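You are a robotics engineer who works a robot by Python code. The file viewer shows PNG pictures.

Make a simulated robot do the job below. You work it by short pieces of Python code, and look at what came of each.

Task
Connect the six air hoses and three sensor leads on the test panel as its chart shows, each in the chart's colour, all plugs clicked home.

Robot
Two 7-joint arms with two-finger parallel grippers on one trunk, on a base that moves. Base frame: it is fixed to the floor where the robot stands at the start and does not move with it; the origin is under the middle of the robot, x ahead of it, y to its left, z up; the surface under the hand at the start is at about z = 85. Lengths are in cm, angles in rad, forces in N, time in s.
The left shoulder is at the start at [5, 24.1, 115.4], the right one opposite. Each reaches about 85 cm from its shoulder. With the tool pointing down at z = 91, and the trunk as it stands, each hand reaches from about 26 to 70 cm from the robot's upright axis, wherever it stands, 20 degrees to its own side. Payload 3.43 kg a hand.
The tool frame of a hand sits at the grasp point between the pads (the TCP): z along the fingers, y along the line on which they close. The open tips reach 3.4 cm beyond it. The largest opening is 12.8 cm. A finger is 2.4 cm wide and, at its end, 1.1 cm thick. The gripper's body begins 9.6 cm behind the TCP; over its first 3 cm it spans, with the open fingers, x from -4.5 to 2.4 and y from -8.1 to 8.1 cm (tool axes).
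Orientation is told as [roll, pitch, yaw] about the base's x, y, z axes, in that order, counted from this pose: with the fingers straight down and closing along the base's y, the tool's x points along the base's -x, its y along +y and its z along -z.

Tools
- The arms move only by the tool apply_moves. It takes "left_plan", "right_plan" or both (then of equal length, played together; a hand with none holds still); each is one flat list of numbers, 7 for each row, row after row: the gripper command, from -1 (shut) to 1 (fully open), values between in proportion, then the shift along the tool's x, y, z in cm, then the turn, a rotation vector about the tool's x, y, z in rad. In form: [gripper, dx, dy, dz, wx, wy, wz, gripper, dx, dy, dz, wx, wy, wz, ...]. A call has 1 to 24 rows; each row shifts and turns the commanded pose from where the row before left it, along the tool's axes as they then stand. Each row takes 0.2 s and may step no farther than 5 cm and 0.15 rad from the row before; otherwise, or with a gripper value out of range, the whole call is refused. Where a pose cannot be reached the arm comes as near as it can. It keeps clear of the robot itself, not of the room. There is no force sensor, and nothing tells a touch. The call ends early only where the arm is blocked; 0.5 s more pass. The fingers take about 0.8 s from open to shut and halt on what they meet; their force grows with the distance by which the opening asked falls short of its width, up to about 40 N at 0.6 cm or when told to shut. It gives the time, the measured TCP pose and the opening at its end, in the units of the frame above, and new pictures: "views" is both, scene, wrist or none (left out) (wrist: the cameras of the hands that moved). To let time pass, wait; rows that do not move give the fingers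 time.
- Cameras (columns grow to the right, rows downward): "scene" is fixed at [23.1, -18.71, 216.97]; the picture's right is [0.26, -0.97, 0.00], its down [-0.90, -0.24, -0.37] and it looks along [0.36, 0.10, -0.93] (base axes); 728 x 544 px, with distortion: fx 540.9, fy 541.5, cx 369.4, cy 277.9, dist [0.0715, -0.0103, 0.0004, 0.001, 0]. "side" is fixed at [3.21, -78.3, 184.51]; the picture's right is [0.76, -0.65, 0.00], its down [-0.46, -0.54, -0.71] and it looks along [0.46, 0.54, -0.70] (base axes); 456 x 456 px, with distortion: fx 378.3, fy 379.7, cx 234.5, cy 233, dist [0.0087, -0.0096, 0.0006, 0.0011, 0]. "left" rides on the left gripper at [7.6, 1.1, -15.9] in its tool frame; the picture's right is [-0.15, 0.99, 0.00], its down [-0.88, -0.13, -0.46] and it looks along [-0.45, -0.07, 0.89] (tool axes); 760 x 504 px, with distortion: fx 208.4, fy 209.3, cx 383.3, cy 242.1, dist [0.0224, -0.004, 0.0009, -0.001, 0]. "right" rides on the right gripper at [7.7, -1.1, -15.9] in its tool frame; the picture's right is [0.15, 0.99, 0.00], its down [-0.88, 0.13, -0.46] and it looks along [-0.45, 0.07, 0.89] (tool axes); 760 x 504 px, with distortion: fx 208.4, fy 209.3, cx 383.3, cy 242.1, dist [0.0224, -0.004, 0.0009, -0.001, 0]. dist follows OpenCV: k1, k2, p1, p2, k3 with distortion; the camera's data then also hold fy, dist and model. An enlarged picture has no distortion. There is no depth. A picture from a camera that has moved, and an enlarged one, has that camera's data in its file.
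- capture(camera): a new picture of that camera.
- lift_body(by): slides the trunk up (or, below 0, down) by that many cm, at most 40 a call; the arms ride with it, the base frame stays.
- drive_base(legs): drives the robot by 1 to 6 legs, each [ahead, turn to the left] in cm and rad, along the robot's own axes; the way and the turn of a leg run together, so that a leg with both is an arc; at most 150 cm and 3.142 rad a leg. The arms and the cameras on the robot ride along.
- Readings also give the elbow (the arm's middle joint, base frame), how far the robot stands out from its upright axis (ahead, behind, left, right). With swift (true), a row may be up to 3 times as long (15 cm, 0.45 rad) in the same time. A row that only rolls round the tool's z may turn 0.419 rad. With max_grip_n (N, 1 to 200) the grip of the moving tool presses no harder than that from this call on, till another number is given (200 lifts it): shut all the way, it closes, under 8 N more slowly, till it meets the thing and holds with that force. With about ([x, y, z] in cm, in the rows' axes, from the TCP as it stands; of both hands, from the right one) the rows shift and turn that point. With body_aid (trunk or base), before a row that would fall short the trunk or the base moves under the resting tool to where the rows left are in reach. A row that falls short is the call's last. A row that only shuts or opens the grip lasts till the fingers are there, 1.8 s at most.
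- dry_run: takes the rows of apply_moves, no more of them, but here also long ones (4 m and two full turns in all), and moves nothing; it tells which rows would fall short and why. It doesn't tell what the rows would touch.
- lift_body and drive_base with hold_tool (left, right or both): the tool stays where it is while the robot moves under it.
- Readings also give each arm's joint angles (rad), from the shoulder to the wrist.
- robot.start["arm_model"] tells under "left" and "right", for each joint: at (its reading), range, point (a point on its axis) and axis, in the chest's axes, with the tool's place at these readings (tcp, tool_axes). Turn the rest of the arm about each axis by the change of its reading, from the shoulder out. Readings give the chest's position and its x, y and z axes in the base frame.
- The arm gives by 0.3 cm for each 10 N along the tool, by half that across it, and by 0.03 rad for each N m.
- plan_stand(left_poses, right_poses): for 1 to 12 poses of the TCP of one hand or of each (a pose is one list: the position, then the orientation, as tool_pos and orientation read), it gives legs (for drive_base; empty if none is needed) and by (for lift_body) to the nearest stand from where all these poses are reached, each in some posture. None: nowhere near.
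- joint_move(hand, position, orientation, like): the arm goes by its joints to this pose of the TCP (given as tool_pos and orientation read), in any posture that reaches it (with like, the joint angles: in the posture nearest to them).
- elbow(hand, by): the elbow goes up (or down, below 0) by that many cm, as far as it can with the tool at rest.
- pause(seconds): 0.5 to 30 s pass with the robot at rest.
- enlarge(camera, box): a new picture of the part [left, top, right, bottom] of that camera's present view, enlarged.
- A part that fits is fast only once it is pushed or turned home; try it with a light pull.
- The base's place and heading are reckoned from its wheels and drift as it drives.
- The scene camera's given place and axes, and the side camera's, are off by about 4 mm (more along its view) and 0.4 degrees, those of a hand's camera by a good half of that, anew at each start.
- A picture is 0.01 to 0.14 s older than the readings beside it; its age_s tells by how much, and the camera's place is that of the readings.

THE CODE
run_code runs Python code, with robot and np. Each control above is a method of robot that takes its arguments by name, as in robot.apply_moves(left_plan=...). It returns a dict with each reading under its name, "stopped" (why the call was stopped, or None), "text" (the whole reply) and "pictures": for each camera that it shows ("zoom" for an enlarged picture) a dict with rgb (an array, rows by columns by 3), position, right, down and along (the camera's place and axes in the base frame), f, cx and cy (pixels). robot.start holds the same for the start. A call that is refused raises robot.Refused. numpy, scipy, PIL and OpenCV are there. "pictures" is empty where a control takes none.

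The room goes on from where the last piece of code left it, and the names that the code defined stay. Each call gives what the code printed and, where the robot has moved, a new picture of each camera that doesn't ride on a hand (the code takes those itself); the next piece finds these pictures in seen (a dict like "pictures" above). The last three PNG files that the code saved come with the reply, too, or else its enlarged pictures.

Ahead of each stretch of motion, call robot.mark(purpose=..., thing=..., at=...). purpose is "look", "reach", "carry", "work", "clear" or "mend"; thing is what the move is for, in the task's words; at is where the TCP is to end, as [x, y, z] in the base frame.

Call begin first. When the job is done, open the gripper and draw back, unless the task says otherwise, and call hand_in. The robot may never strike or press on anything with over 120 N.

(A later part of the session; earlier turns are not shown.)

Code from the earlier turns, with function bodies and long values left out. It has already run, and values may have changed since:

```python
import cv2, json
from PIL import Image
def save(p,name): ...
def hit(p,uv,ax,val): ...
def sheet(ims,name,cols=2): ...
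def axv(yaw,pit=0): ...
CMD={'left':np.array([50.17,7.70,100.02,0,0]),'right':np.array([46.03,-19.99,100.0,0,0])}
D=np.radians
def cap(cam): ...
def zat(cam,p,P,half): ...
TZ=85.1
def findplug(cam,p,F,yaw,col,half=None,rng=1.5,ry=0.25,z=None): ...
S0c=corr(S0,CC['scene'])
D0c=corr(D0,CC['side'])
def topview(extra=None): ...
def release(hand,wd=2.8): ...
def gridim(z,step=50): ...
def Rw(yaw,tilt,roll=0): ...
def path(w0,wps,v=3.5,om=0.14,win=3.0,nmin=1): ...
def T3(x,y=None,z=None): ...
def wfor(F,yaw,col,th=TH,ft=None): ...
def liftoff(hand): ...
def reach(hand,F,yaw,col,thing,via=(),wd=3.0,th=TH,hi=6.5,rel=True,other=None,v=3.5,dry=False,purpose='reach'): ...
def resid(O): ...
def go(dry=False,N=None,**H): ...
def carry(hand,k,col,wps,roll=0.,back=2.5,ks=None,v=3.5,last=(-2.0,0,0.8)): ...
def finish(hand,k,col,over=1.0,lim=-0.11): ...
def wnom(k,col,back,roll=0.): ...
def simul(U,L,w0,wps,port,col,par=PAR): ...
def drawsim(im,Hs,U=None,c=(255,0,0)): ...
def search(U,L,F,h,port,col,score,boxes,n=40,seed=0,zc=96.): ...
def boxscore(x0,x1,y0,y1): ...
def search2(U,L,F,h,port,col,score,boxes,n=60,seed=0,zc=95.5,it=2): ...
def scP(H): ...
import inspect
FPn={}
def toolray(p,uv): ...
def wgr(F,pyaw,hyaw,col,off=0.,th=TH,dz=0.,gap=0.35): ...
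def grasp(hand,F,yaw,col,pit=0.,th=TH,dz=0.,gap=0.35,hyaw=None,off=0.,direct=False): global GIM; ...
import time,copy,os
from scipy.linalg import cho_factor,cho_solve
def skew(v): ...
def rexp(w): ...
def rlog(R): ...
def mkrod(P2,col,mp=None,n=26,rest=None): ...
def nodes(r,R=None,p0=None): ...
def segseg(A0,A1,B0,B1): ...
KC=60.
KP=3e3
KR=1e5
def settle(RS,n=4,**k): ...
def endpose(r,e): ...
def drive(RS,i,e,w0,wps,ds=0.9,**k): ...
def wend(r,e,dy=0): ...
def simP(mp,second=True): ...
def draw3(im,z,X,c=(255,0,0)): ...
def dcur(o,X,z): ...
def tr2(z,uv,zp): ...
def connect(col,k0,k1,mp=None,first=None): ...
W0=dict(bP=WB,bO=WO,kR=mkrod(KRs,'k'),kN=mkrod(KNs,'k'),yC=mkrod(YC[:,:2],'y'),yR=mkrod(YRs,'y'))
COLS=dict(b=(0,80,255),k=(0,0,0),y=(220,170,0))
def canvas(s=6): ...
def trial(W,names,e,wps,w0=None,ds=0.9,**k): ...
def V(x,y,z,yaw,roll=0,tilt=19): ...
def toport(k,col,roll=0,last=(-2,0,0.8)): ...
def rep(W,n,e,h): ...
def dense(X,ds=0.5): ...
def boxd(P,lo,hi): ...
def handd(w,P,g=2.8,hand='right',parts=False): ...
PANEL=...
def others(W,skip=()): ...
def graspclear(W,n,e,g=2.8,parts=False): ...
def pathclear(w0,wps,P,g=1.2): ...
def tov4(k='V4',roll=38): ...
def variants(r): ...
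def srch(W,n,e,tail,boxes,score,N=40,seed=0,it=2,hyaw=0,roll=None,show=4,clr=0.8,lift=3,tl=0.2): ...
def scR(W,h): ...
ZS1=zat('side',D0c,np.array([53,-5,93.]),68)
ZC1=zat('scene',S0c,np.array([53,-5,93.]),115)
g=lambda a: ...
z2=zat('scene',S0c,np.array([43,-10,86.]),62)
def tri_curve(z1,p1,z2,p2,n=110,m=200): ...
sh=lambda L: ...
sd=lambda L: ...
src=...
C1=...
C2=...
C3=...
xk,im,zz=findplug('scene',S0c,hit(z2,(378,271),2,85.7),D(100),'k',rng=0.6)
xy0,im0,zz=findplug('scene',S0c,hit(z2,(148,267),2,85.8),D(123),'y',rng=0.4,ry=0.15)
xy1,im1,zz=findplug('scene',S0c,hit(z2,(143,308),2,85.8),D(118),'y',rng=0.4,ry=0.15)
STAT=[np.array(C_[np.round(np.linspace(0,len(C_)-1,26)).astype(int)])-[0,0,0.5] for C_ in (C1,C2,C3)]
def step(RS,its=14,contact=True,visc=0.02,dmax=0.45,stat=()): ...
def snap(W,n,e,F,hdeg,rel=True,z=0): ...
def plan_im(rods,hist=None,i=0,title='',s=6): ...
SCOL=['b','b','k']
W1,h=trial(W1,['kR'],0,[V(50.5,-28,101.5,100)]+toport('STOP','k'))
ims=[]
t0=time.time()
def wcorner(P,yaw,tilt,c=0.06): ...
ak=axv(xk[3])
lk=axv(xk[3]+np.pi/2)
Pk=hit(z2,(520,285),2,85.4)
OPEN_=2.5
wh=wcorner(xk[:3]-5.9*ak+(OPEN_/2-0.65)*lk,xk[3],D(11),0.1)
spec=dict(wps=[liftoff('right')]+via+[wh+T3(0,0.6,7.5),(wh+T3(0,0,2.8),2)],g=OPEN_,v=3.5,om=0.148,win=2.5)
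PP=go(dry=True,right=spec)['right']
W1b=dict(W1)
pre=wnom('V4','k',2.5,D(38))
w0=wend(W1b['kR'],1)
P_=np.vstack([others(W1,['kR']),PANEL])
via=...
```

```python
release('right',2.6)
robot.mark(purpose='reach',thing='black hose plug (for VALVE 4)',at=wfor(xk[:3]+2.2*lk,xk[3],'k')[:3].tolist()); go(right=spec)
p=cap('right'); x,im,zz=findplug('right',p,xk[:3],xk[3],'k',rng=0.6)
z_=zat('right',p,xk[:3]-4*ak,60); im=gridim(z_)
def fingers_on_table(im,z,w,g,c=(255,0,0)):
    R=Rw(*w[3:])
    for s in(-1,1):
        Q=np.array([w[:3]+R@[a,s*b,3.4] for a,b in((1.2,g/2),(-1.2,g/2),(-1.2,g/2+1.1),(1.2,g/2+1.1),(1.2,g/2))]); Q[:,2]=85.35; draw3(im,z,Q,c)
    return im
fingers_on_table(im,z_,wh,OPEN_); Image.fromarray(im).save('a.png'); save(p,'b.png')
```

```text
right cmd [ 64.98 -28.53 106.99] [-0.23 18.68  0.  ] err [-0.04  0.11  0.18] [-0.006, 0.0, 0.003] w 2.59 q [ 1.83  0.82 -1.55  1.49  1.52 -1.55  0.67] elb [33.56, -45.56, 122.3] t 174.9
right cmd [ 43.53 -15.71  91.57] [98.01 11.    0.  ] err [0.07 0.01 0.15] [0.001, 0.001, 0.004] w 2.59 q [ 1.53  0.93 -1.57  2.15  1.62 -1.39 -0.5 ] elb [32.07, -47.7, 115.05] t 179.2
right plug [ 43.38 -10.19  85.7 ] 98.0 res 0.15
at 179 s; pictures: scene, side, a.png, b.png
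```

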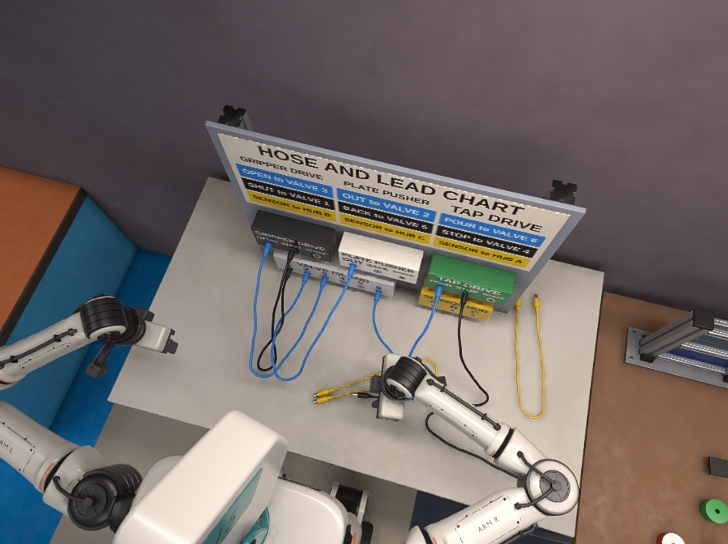

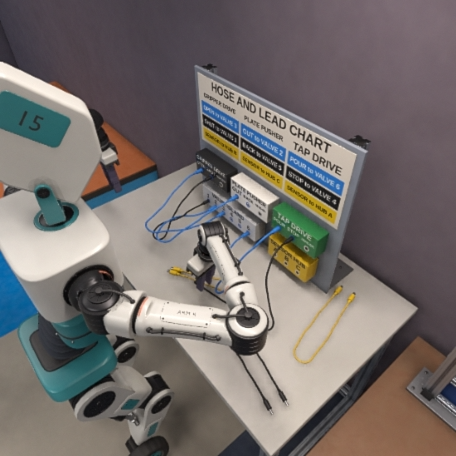

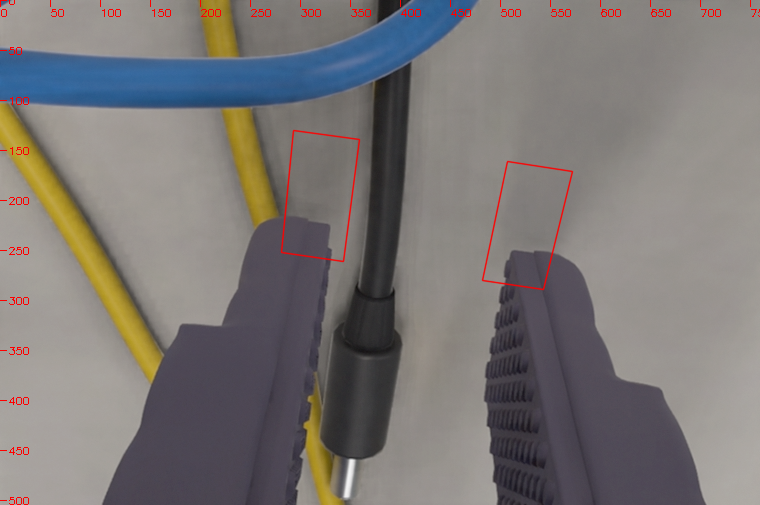

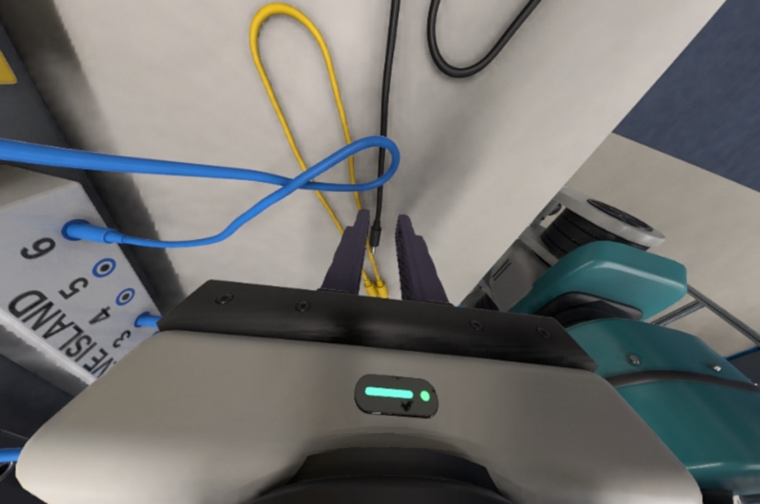

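```python
w1=wh+T3(2.7*lk+0.2*ak); w2=wh+T3(1.9*lk+0.6*ak); w2[4]=D(15); w2[2]-=0.02
go(right=dict(wps=[(wh+T3(0,0,0.02),1.5),(wh+T3(0.3*lk),0.5),(w1,1.5),(w2,1.0)],v=1.5,win=1.0))
p=cap('right'); x,im,zz=findplug('right',p,xk[:3]+2.2*lk,D(104),'k',rng=1.2,ry=0.2); Image.fromarray(im).save('a.png'); save(p,'b.png')
```

```text
right cmd [ 41.57 -15.38  88.75] [98.01 15.    0.  ] err [-0.13  0.01 -0.02] [-0.002, -0.001, 0.004] w 2.59 q [ 1.46  0.99 -1.58  2.21  1.58 -1.3  -0.51] elb [29.91, -49.1, 113.35] t 180.8
right plug [ 40.6  -10.18  85.7 ] 108.0 res 0.15
at 181 s; pictures: scene, side, a.png, b.png
```

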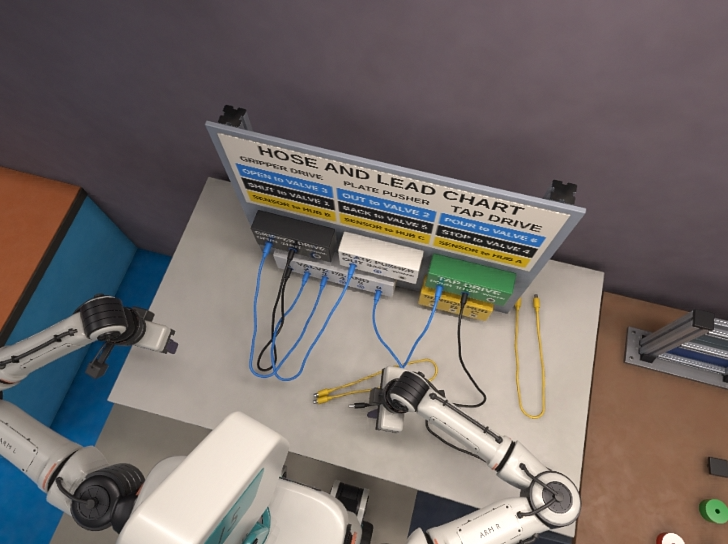

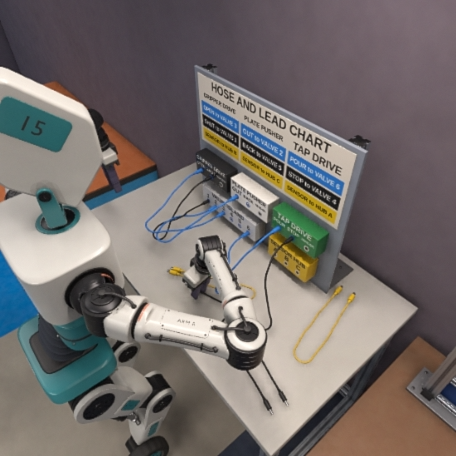

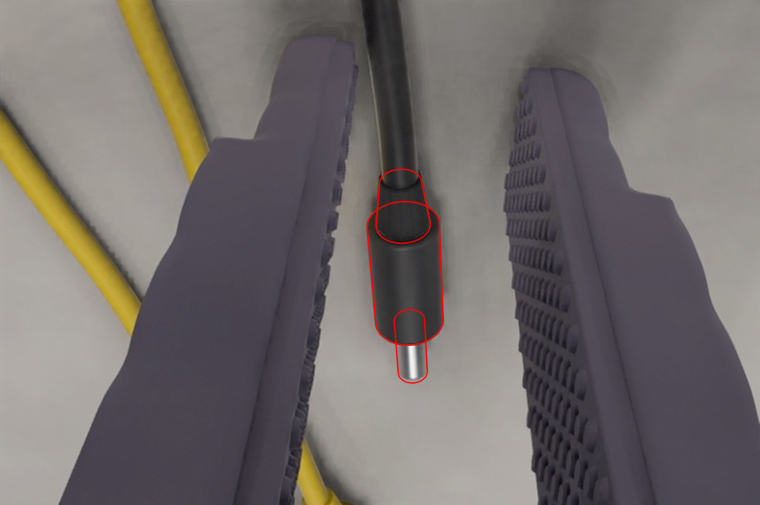

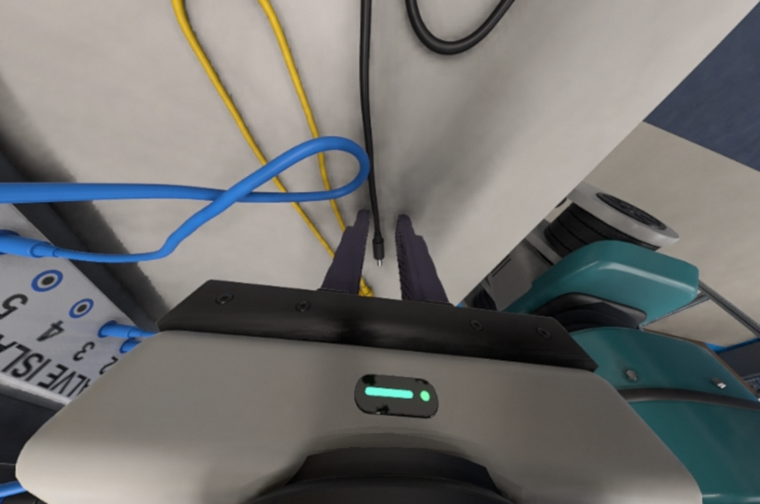

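```python
ims=grasp('right',x[:3],x[3],'k',direct=True)
F=carry('right','V4','k',[(CMD['right']+T3(0,0.5,3),2),V(45,-7.5,97,62,14),V(55,-4.5,96,12,35)],roll=D(38),last=(-2.3,-0.7,0.5))
```

```text
right cmd [ 41.4  -12.65  88.74] [107.99  19.     0.  ] err [-0.12 -0.   -0.08] [-0.004, -0.001, 0.004] w 2.59 q [ 1.43  0.92 -1.56  2.15  1.66 -1.28 -0.69] elb [31.84, -47.58, 112.49] t 182.1
at grasp [ 0.06 -0.08  0.  ] 0.1401118437212718 0.17809553450888543
in tool [-1.48  0.04  3.86] [-0.95 -0.01  0.32] nominal [-1.46  0.    3.71]
held [-1.41  0.07  3.72]
right cmd [ 41.4  -12.65  88.74] [107.99  19.     0.  ] err [-0.12 -0.   -0.09] [-0.005, 0.0, 0.005] w 1.17 q [ 1.43  0.92 -1.56  2.15  1.66 -1.28 -0.69] elb [31.84, -47.58, 112.49] t 182.8
rows 20 every row is in reach
right cmd [62.98 -1.69 93.93] [-0.23 18.81 38.  ] err [-0.03  0.09 -0.01] [0.002, -0.006, -0.002] w 1.17 q [ 1.45  0.61 -1.54  1.64  1.49 -0.81  1.15] elb [38.21, -40.0, 112.48] t 187.2
used {'SHUT': 0.62, 'V1': 0.68, 'V2': 0.68, 'V4': 0.56, 'V5': 0.66, 'A': 1.0} c [-0.03  0.1   0.07] [ 0.01 -0.04 -0.03]
plug-port (pnp) [-2.4   0.07 -0.04] axis [ 1. -0.  0.] (stated) [-2.53  0.1  -0.04]
{'SHUT': [0.03, -0.01], 'V1': [0.01, -0.0], 'V2': [0.0, 0.0], 'V4': [-0.02, 0.02], 'V5': [0.0, 0.01], 'A': [-0.01, -0.02]}
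at 187 s; pictures: scene, side, b.png, a.png, c.png
```

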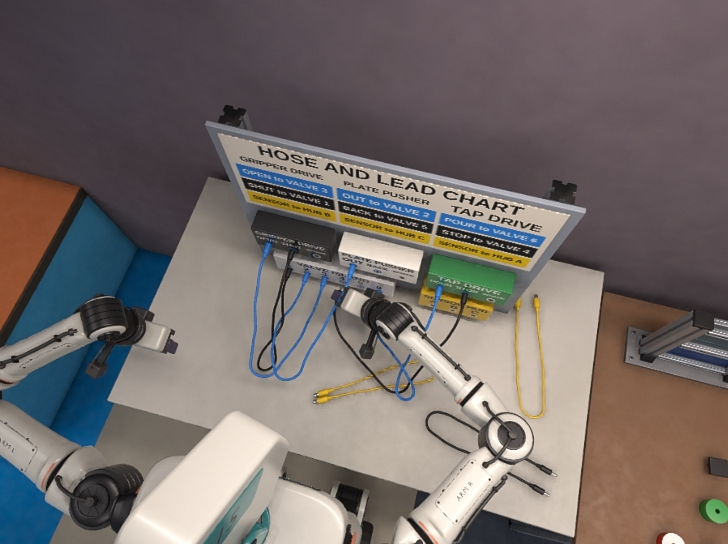

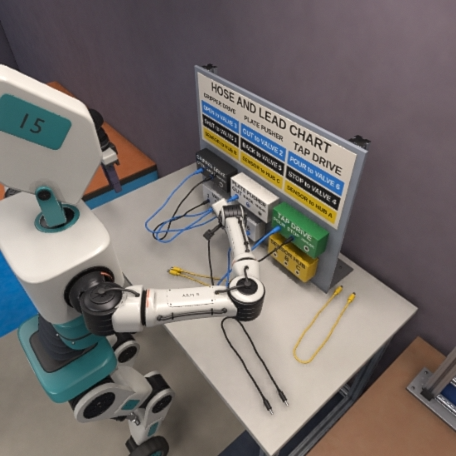

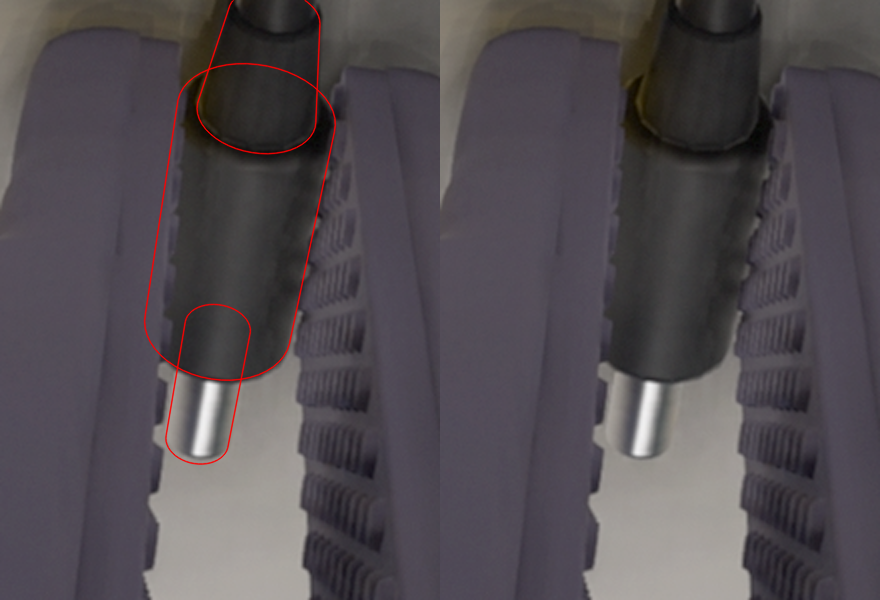

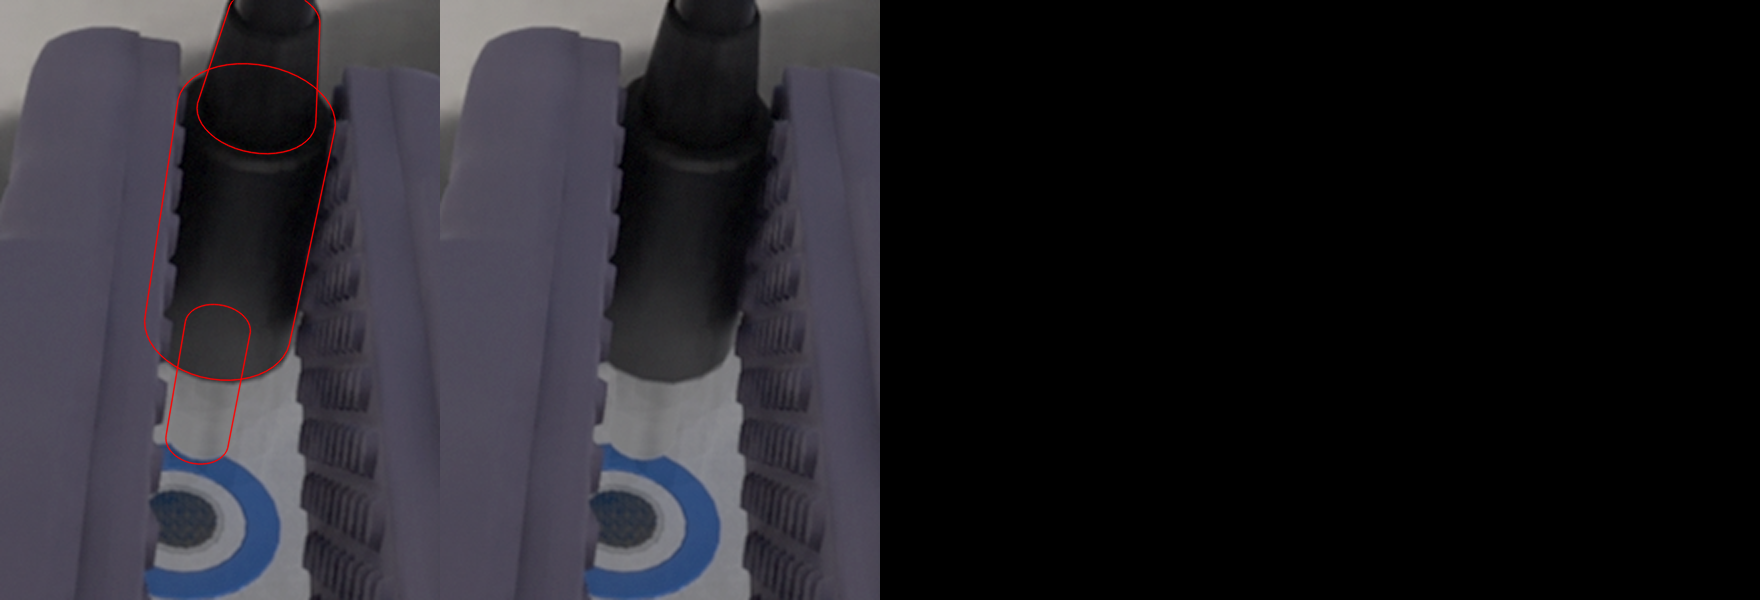

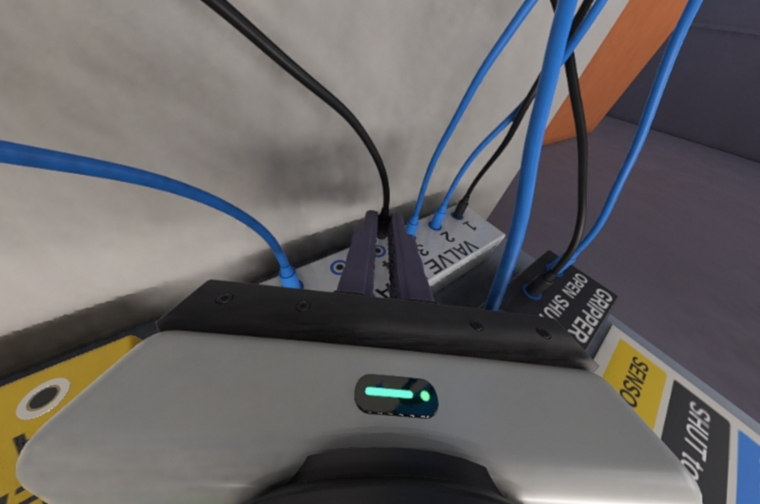

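```python
finish('right','V4','k')
top=topview(); Image.fromarray(top).save('b.png')
z2=zat('scene',S0c,np.array([48,-12,88.]),100); z1=zat('side',D0c,np.array([48,-12,90.]),60); sheet([gridim(z2),gridim(z1)],'c.png',2)
```

```text
offset [ 2.41 -0.06  0.04]
right cmd [64.62 -1.74 93.96] [-0.23 18.81 38.  ] err [-0.28 -0.01 -0.12] [-0.0, -0.001, 0.003] w 1.17 q [ 1.45  0.58 -1.53  1.57  1.54 -0.82  1.07] elb [38.41, -39.44, 112.56] t 188.5
entered [-0.99 -0.03 -0.03]
right cmd [66.39 -1.75 93.96] [-0.23 18.81 38.  ] err [-0.95  0.01 -0.11] [-0.002, 0.011, 0.014] w 1.17 q [ 1.44  0.55 -1.51  1.49  1.59 -0.84  1.  ] elb [39.03, -38.66, 112.16] t 189.7
plug-port [ 0.01 -0.01 -0.03] on axis [-0.025, -0.036, 0.0]
right cmd [65.14 -1.75 93.96] [-0.23 18.81 38.  ] err [ 0.2   0.12 -0.1 ] [0.003, -0.008, -0.002] w 1.17 q [ 1.46  0.57 -1.54  1.54  1.55 -0.81  1.06] elb [38.94, -39.11, 112.53] t 190.9
plug-port [ 0.01 -0.   -0.04] on axis [-0.046, -0.041, 0.0]
at 191 s; pictures: scene, side, a.png, b.png, c.png
```

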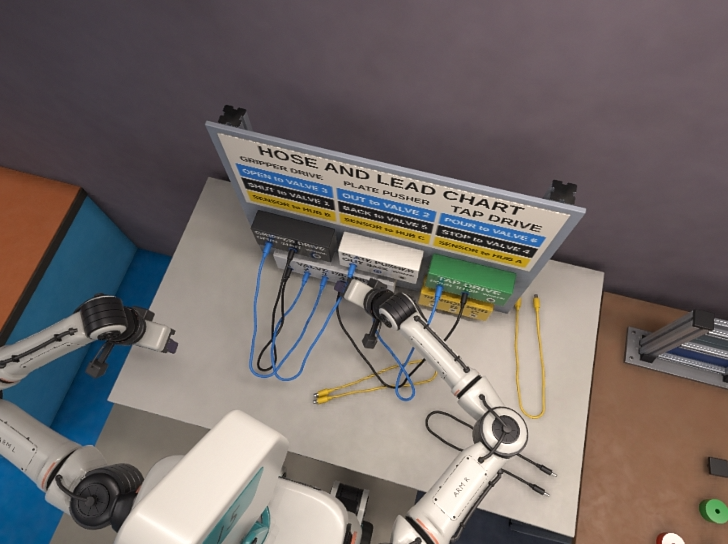

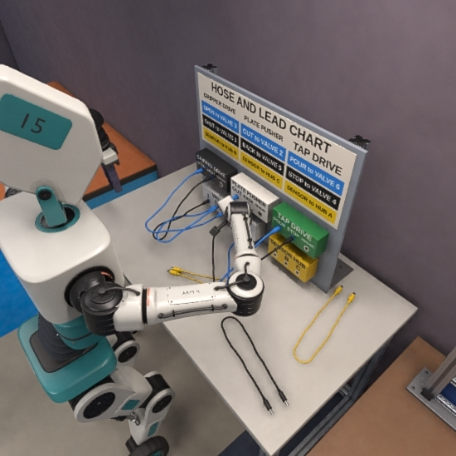

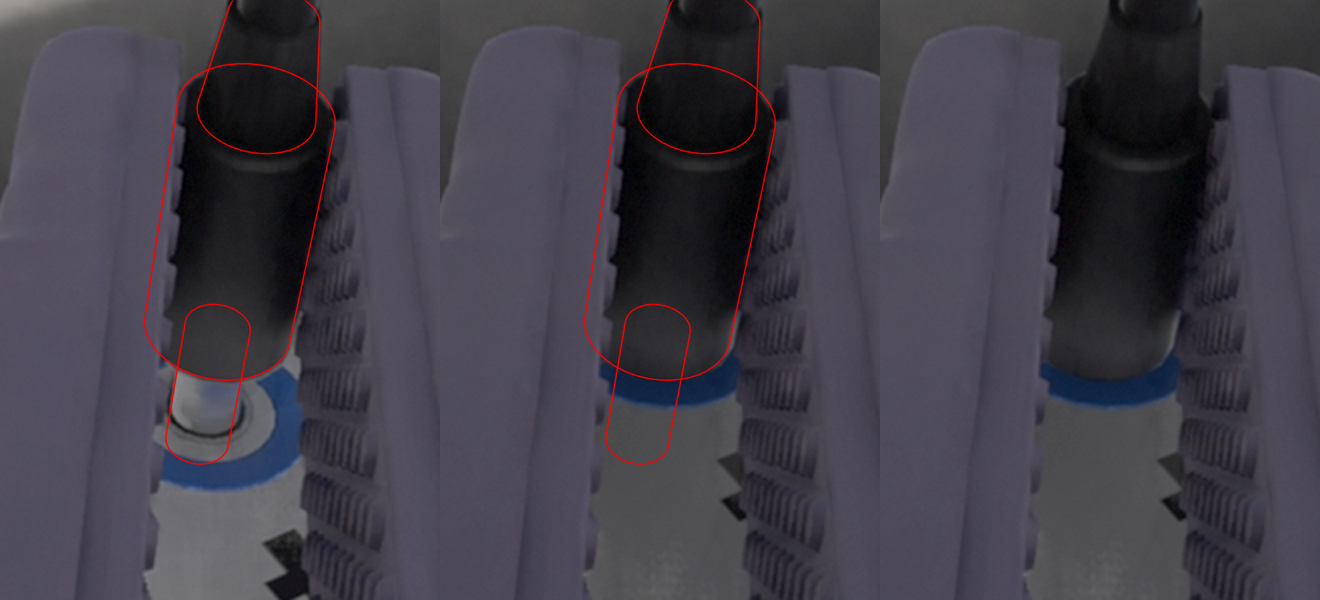

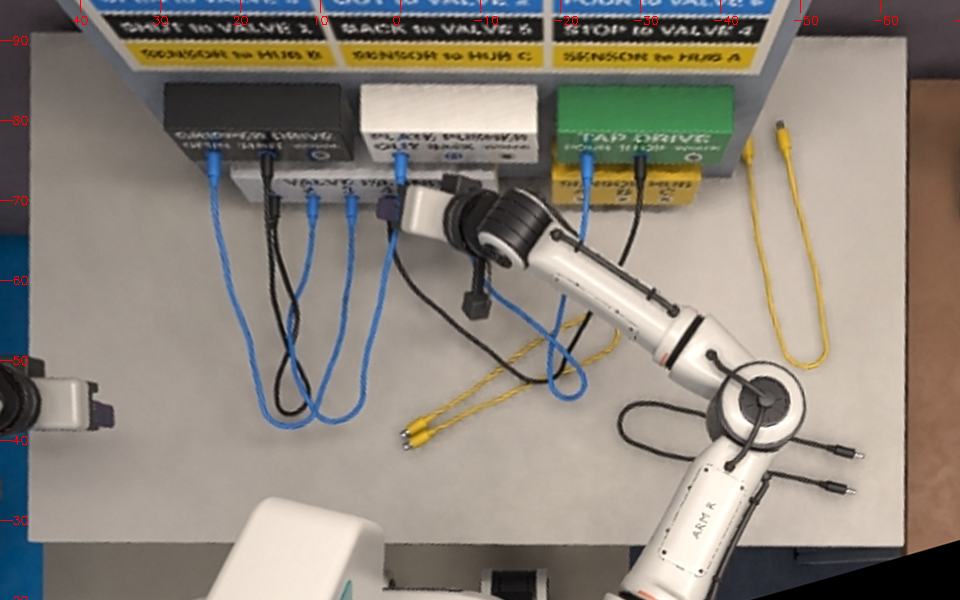

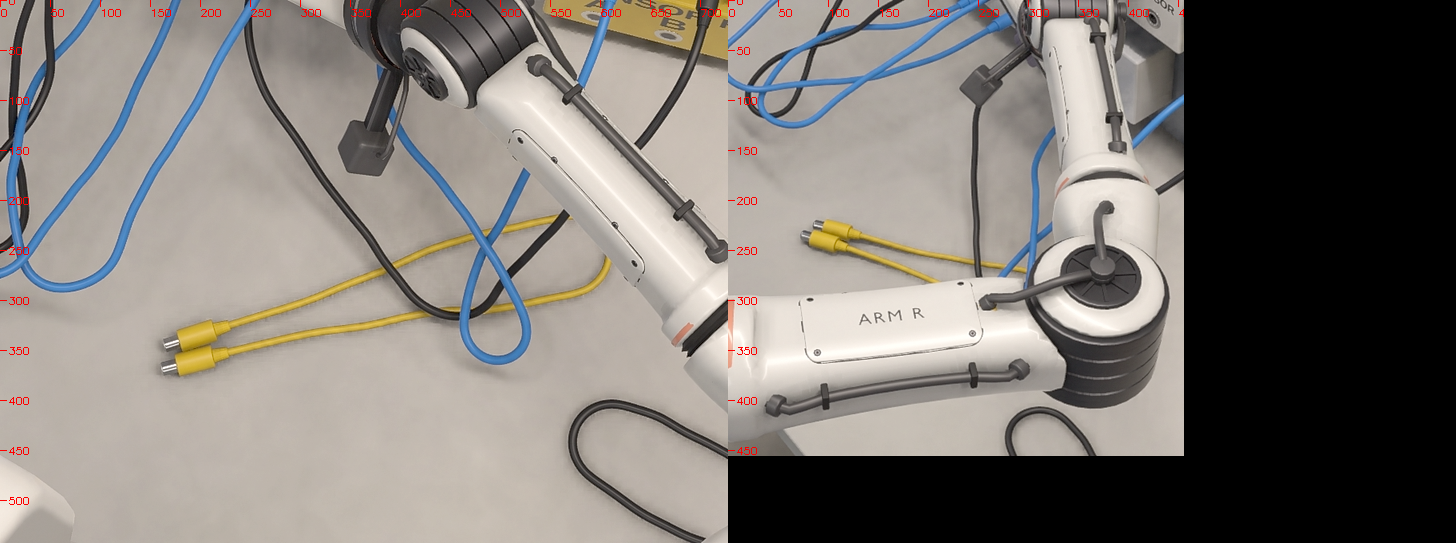

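```python
t0=time.time()
W2,h=trial(W1b,['kR','bP'],1,[V(45,-7.5,97,62,14),V(55,-4.5,96,12,35)]+tov4(),ds=0.7)
im=gridim(z2); draw3(im,z2,nodes(W2['kR'])); draw3(im,z2,nodes(W2['bP'])); ims=[]; Image.fromarray(im).save('b.png')
def tov5(roll=20): pre=wnom('V5','k',2.5,D(roll)); return [pre+T3(-1.5,-1,2.5),pre,wnom('V5','k',0,D(roll))]
# order Y1
Wa,h=trial(W2,['kN','kR','bP','yC'],0,[V(48,-35,103,-80),V(50,-14,105,-45)]+tov5(),ds=0.7); s=rep(Wa,'kN',0,h)+' cl %.1f %.1f'%graspclear(Wa,'kN',1); print(s,time.time()-t0); ims.append(plan_im(Wa.values(),h,0,s))
Wb,h=trial(Wa,['kN','kR','bP','yC'],1,[V(46,-28,102,-70),V(54,-14,109,-25)]+toport('BACK','k'),ds=0.7); s='yC cl %s'%str(graspclear(Wb,'yC',0,parts=True)[0]); print(s,np.round(nodes(Wb['kN'])[::2],1).tolist()); ims.append(plan_im(Wb.values(),h,0,''))
# order S'
Wc,h=trial(W2,['yC','kR'],0,[V(47,-4,103,80),V(55,4,107,25)]+toport('GS','y',last=(-2,0,0.3)),ds=0.7,stat=STAT[:2]); s=rep(Wc,'yC',0,h)+' cl %.1f %.1f'%graspclear(Wc,'yC',1); print(s); ims.append(plan_im(Wc.values(),h,0,s))
def toB(roll=35): pre=wnom('B','y',2.2,D(roll)); return [pre+T3(-3,-4,2.5),pre,wnom('B','y',0,D(roll))]
Wd,h=trial(Wc,['yC','kR','bP'],1,[V(36,0,100,110),V(42,-20,104,60),V(50,-32,102,20,20)]+toB(),ds=0.7,stat=STAT[:2]); ims.append(plan_im(Wd.values(),h,0,'B')); print(np.round(nodes(Wd['yC'])[::2],1).tolist())
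We,h=trial(Wd,['kN','kR','bP','yC'],0,[V(48,-35,105,-80),V(52,-14,108,-45)]+tov5(),ds=0.7,stat=STAT[:1]); s=rep(We,'kN',0,h)+' cl %.1f %.1f'%graspclear(We,'kN',1); print(s,time.time()-t0); ims.append(plan_im(We.values(),h,0,s))
sheet(ims,'a.png',3)
```

```text
kN free (42,-34,85.6) h-92 p1 minx 29 cl 5.0 19.0 4.396345376968384
yC cl {'tip': -0.3, 'fin': 1.2, 'root': 3.2, 'hous': 3.1, 'wrist': 5.3, 'cam': 3.0} [[68.0, -4.4, 91.6], [62.5, -4.4, 91.4], [58.0, -5.0, 91.4], [53.5, -5.9, 91.6], [49.1, -7.3, 91.7], [44.8, -9.0, 91.6], [41.9, -12.3, 91.2], [44.3, -15.5, 91.7], [48.2, -14.3, 93.7], [51.6, -12.6, 96.2], [54.9, -10.7, 98.9], [58.5, -9.6, 101.4], [62.5, -8.7, 103.4], [68.0, -8.5, 104.1]]
yC free (31,9,85.6) h153 p0 minx 31 cl 0.5 19.4
[[68.1, 5.7, 104.0], [62.9, 4.9, 103.1], [60.3, 2.0, 100.8], [58.9, -1.5, 98.1], [57.7, -5.1, 95.4], [55.8, -8.2, 92.6], [52.5, -9.6, 89.9], [52.9, -6.5, 91.5], [56.0, -9.6, 92.5], [57.3, -14.0, 92.1], [58.5, -18.5, 91.7], [59.7, -22.9, 91.5], [62.5, -26.5, 91.5], [67.8, -27.5, 91.6]]
kN free (42,-34,85.6) h-92 p1 minx 33 cl 5.0 18.9 14.193873405456543
at 191 s; pictures: b.png, a.png
```

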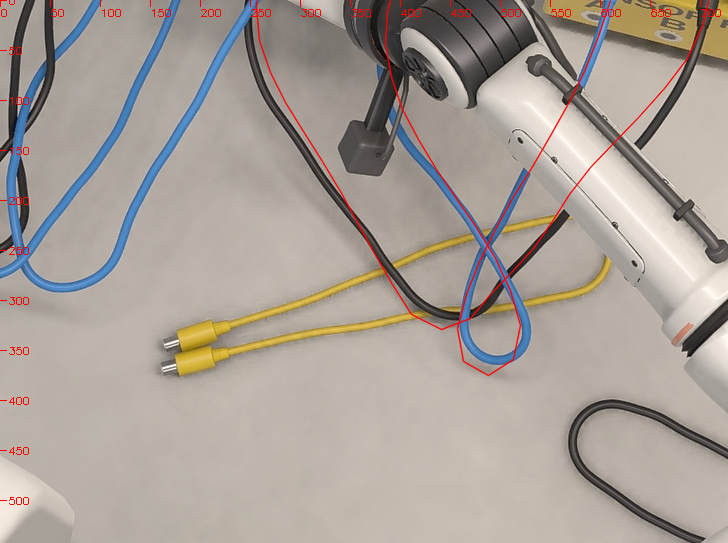

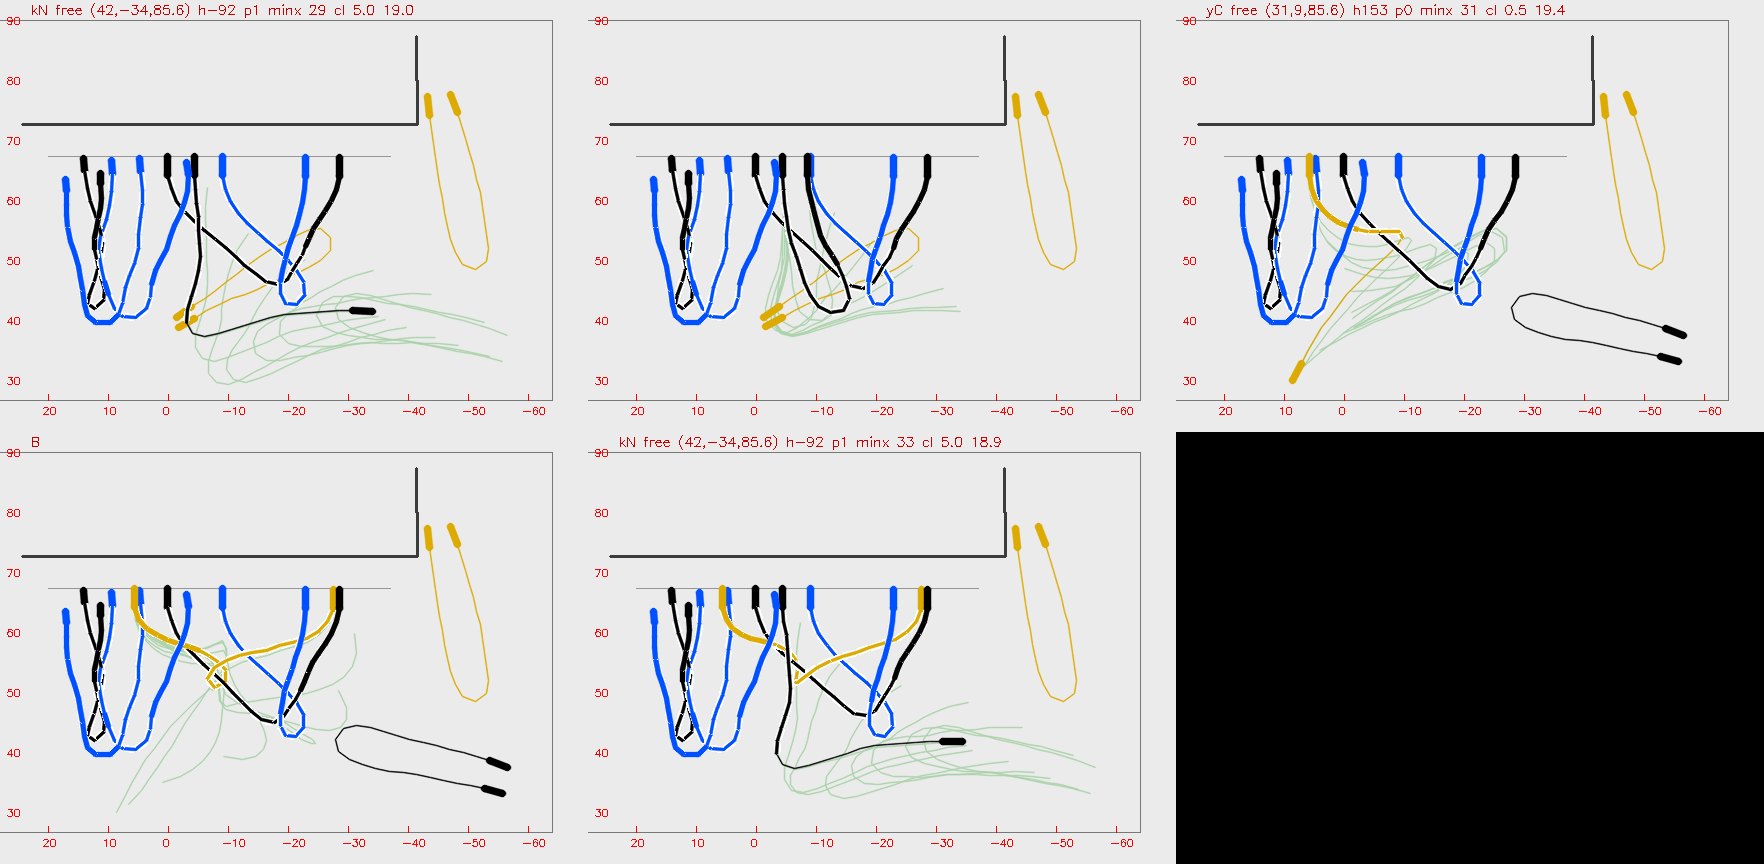

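```python
def srch(W,n,e,tail,boxes,score,N=40,seed=0,it=2,hyaw=0,show=4,clr=0.8,lift=3,tl=0.2,stat=(),var=None,ds=1.2):
    rng=np.random.default_rng(seed); B=np.array(boxes,float); lo=B[:,0::2]; hi=B[:,1::2]; w0=wend(W[n],e,hyaw); P=np.vstack([others(W,[n]),PANEL]); P=P[P[:,2]>86.5]; out=[]
    mk=lambda X:[V(*x) for x in X]+tail
    def ev(X,r=None):
        wps=[w0+T3(0,0,lift)]+mk(X); c=pathclear(w0+T3(0,0,lift),wps[1:-2],P); ln=len(path(w0,wps,3.5,0.148,2))
        if c<clr-1.0: return 50-c,None,None
        Wn=dict(W); RS=[copy.deepcopy(r or W[n])]; h=drive(RS,0,e,w0,wps,ds=ds,contact=len(stat)>0,stat=stat); Wn[n]=RS[0]; return score(Wn,h)+tl*ln+3*max(clr-c,0),Wn,h
    for i in range(N): X=rng.uniform(lo,hi); out.append((ev(X)[0],X))
    for j in range(it):
        out.sort(key=lambda o:o[0])
        for s,X in out[:3]:
            for _ in range(5): Y=np.clip(X+rng.normal(0,0.12,X.shape)*(hi-lo),lo,hi); out.append((ev(Y)[0],Y))
    out.sort(key=lambda o:o[0]); ims=[]; res=[]
    for s,X in out[:show]:
        R_=[ev(X,q) for q in (var or variants)(W[n])]; m=np.mean([r[0] for r in R_])
        if R_[0][1] is None: continue
        print(round(m,1),np.round(X).tolist(),[rep(r[1],n,e,r[2])[8:] for r in R_]); res.append((m,X)); ims.append(plan_im(list(R_[0][1].values())+[r[1][n] for r in R_[1:]],R_[0][2],0,str(np.round(X).astype(int).tolist())))
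    return res,ims
def scN(W,h):
    F,a,p=endpose(W['kN'],1); X=nodes(W['kN']); dy=np.linalg.norm(X[:,None,:2]-np.array([[40.5,-2],[42,-4]])[None],axis=2)[X[:,2]<87.2].min()
    return max(F[1]+33,0)+max(-85-a,0)*0.3+max(2-min(graspclear(W,'kN',1)),0)*3+1.5*max(33-min(q[0][:,0].min() for q in h),0)+max(3-dy,0)
t0=time.time(); res_,ims=srch(W2,'kN',0,tov5(),[[44,58,-50,-32,96,110,-95,-50],[48,58,-22,-10,102,112,-75,-15]],scN,stat=[nodes(W2['bP']),nodes(W2['kR'])]); print(time.time()-t0); sheet(ims,'a.png',2)
```

```text
7.3 [[49.0, -35.0, 107.0, -55.0], [55.0, -17.0, 111.0, -22.0]] ['(47,-36,85.6) h-85 p0 minx 34', '(45,-39,85.6) h-91 p1 minx 34', '(49,-33,85.6) h-77 p1 minx 34']
8.0 [[50.0, -37.0, 107.0, -57.0], [55.0, -20.0, 110.0, -23.0]] ['(48,-37,85.6) h-81 p0 minx 34', '(46,-39,85.6) h-89 p1 minx 34', '(51,-33,85.6) h-72 p1 minx 34']
8.1 [[47.0, -35.0, 109.0, -51.0], [53.0, -22.0, 109.0, -15.0]] ['(48,-37,85.6) h-82 p0 minx 34', '(46,-39,85.6) h-88 p1 minx 34', '(52,-33,85.6) h-71 p1 minx 34']
7.8 [[46.0, -32.0, 108.0, -58.0], [53.0, -19.0, 110.0, -20.0]] ['(46,-37,85.6) h-85 p0 minx 34', '(44,-39,85.6) h-92 p1 minx 34', '(50,-33,85.6) h-75 p1 minx 33']
77.51526737213135
at 191 s; pictures: a.png
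```

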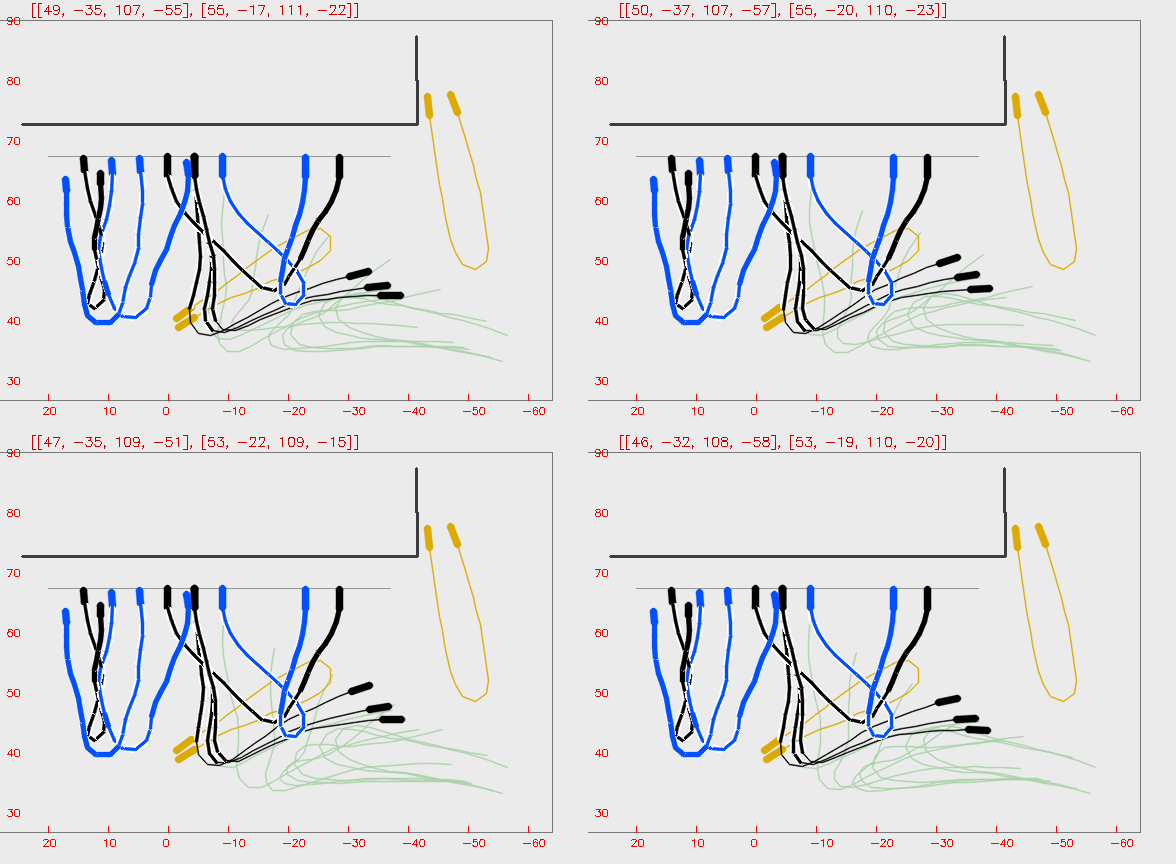

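```python
def liftoff(hand):
    r=CMD[hand][5]; return (CMD[hand]+T3(-1.8,-3.2*np.sin(r),3.2*np.cos(r)),2.2)
x0=FPn['kN1']; via=[V(56,-10,104,-10,24),V(50,-22,107,-38,8),V(41,-47,101,-88)]
PP=reach('right',x0[:3],x0[3],'k','black hose plug (for VALVE 5)',via=via,wd=2.7,hi=5.5,dry=True)['right']
P_=np.vstack([others(W2),PANEL]); cl=[round(float(handd(w,P_,2.7)),1) for w in PP]; print(cl)
```

```text
rows 24 every row is in reach
[0.7, 1.1, 0.9, 1.0, 2.0, 3.4, 6.3, 4.9, 3.4, 4.5, 5.0, 6.1, 7.7, 10.1, 12.8, 13.9, 13.2, 12.4, 11.0, 8.9, 6.6, 4.6, 3.5, 3.1]
at 191 s; pictures: scene, side
```

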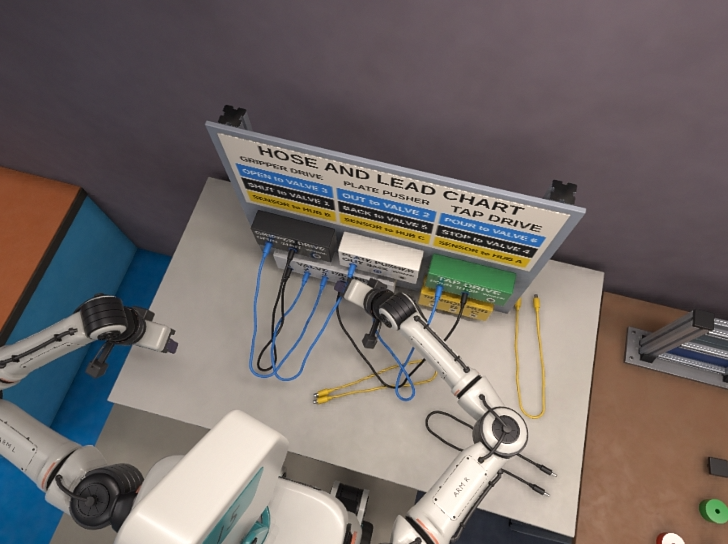

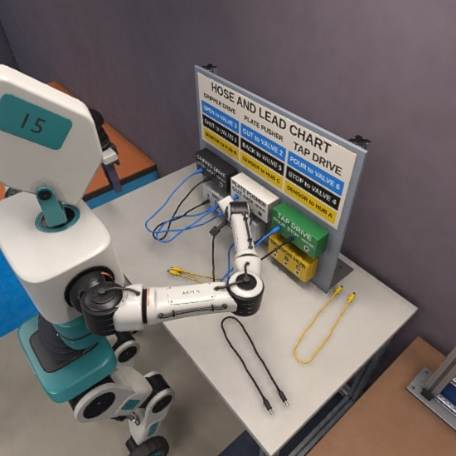

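```python
reach('right',x0[:3],x0[3],'k','black hose plug (for VALVE 5)',via=via,wd=2.7,hi=5.5)
p=cap('right'); x,im,zz=findplug('right',p,x0[:3],x0[3],'k',rng=0.8); Image.fromarray(im).save('a.png'); save(p,'b.png')
```

```text
right cmd [65.14 -1.75 93.96] [-0.23 18.81 38.  ] err [-0.1   0.13 -0.1 ] [0.0, 0.002, 0.006] w 2.81 q [ 1.46  0.57 -1.53  1.54  1.57 -0.82  1.04] elb [38.41, -38.9, 112.47] t 191.8
right cmd [ 38.83 -54.15  92.04] [-103.58   19.      0.  ] err [-0.07 -0.02  0.11] [-0.003, 0.001, 0.003] w 2.81 q [ 1.76  1.64 -1.78  1.99  1.27 -1.74  2.14] elb [11.68, -55.47, 114.97] t 196.8
right plug [ 38.29 -56.44  85.7 ] -103.9 res 0.21
at 197 s; pictures: scene, side, a.png, b.png
```

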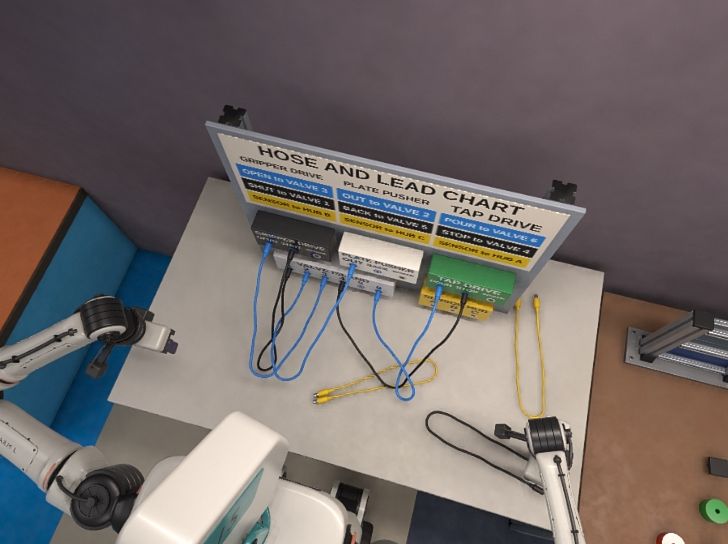

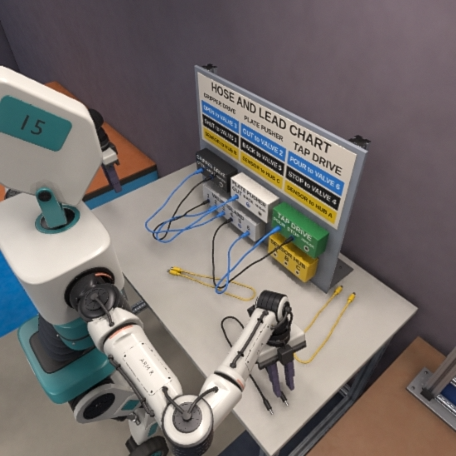

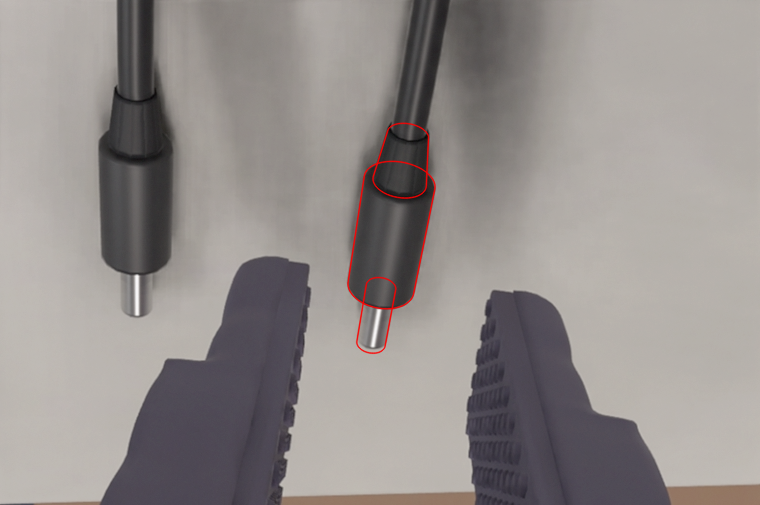

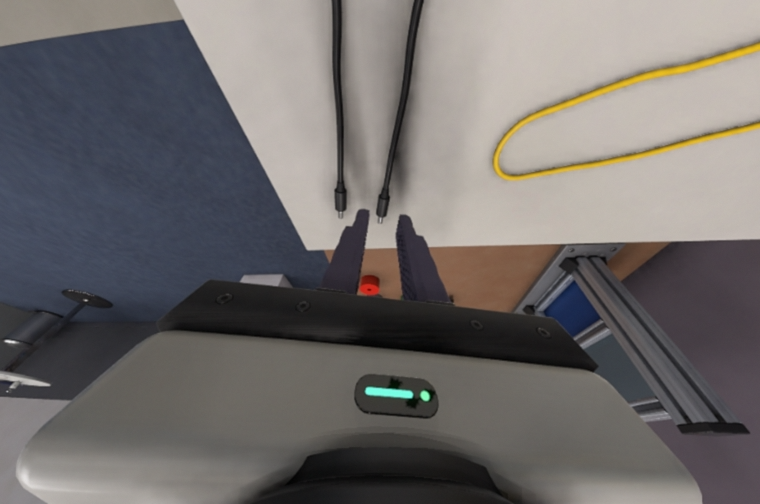

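```python
PFLOOR=p; ZS2=zat('side',D0c,np.array([54,-15,93.]),60); ZC2=zat('scene',S0c,np.array([54,-15,93.]),100)
ims=grasp('right',x[:3],x[3],'k')
F=carry('right','V5','k',[(CMD['right']+T3(0,0,3),2),V(47,-34,107,-59),V(54,-18,110,-23)],roll=D(20),last=(-1.6,-1.2,2.5))
```

```text
right cmd [ 38.91 -53.93  88.74] [-103.86   19.      0.  ] err [-0.01 -0.    0.09] [-0.005, 0.002, 0.0] w 2.81 q [ 1.69  1.62 -1.83  1.98  1.24 -1.64  2.18] elb [12.28, -55.21, 114.98] t 197.9
at grasp [-0.01 -0.07  0.  ] -0.12026213982618911 0.21874352860583254
in tool [-1.61 -0.14  3.87] [-0.94  0.    0.33] nominal [-1.46  0.    3.71]
held [-1.58  0.07  3.8 ]
right cmd [ 38.91 -53.93  88.74] [-103.86   19.      0.  ] err [ 0.   -0.    0.09] [-0.005, 0.002, 0.0] w 1.12 q [ 1.69  1.62 -1.83  1.98  1.24 -1.64  2.18] elb [12.28, -55.21, 114.98] t 198.7
rows 24 every row is in reach
right cmd [62.74 -5.48 94.41] [-0.23 19.3  20.  ] err [-0.05  0.18 -0.14] [-0.004, -0.003, -0.001] w 1.12 q [ 1.58  0.55 -1.59  1.64  1.41 -1.11  1.2 ] elb [39.13, -38.79, 115.65] t 204.0
used {'SHUT': 0.54, 'V1': 0.68, 'V2': 0.68, 'V3': 0.67, 'V5': 0.56, 'V6': 0.67, 'A': 1.0, 'B': 1.0} c [-0.13 -0.03  0.14] [ 0.04 -0.05 -0.04]
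plug-port (pnp) [-2.44  0.02 -0.05] axis [ 1. -0. -0.] (stated) [-2.53  0.11  0.11]
{'SHUT': [0.04, -0.01], 'V1': [0.01, -0.0], 'V2': [-0.01, -0.0], 'V3': [-0.0, 0.01], 'V5': [-0.01, 0.02], 'V6': [0.01, 0.02], 'A': [-0.01, -0.01], 'B': [-0.0, -0.01]}
at 204 s; pictures: scene, side, b.png, a.png, c.png
```

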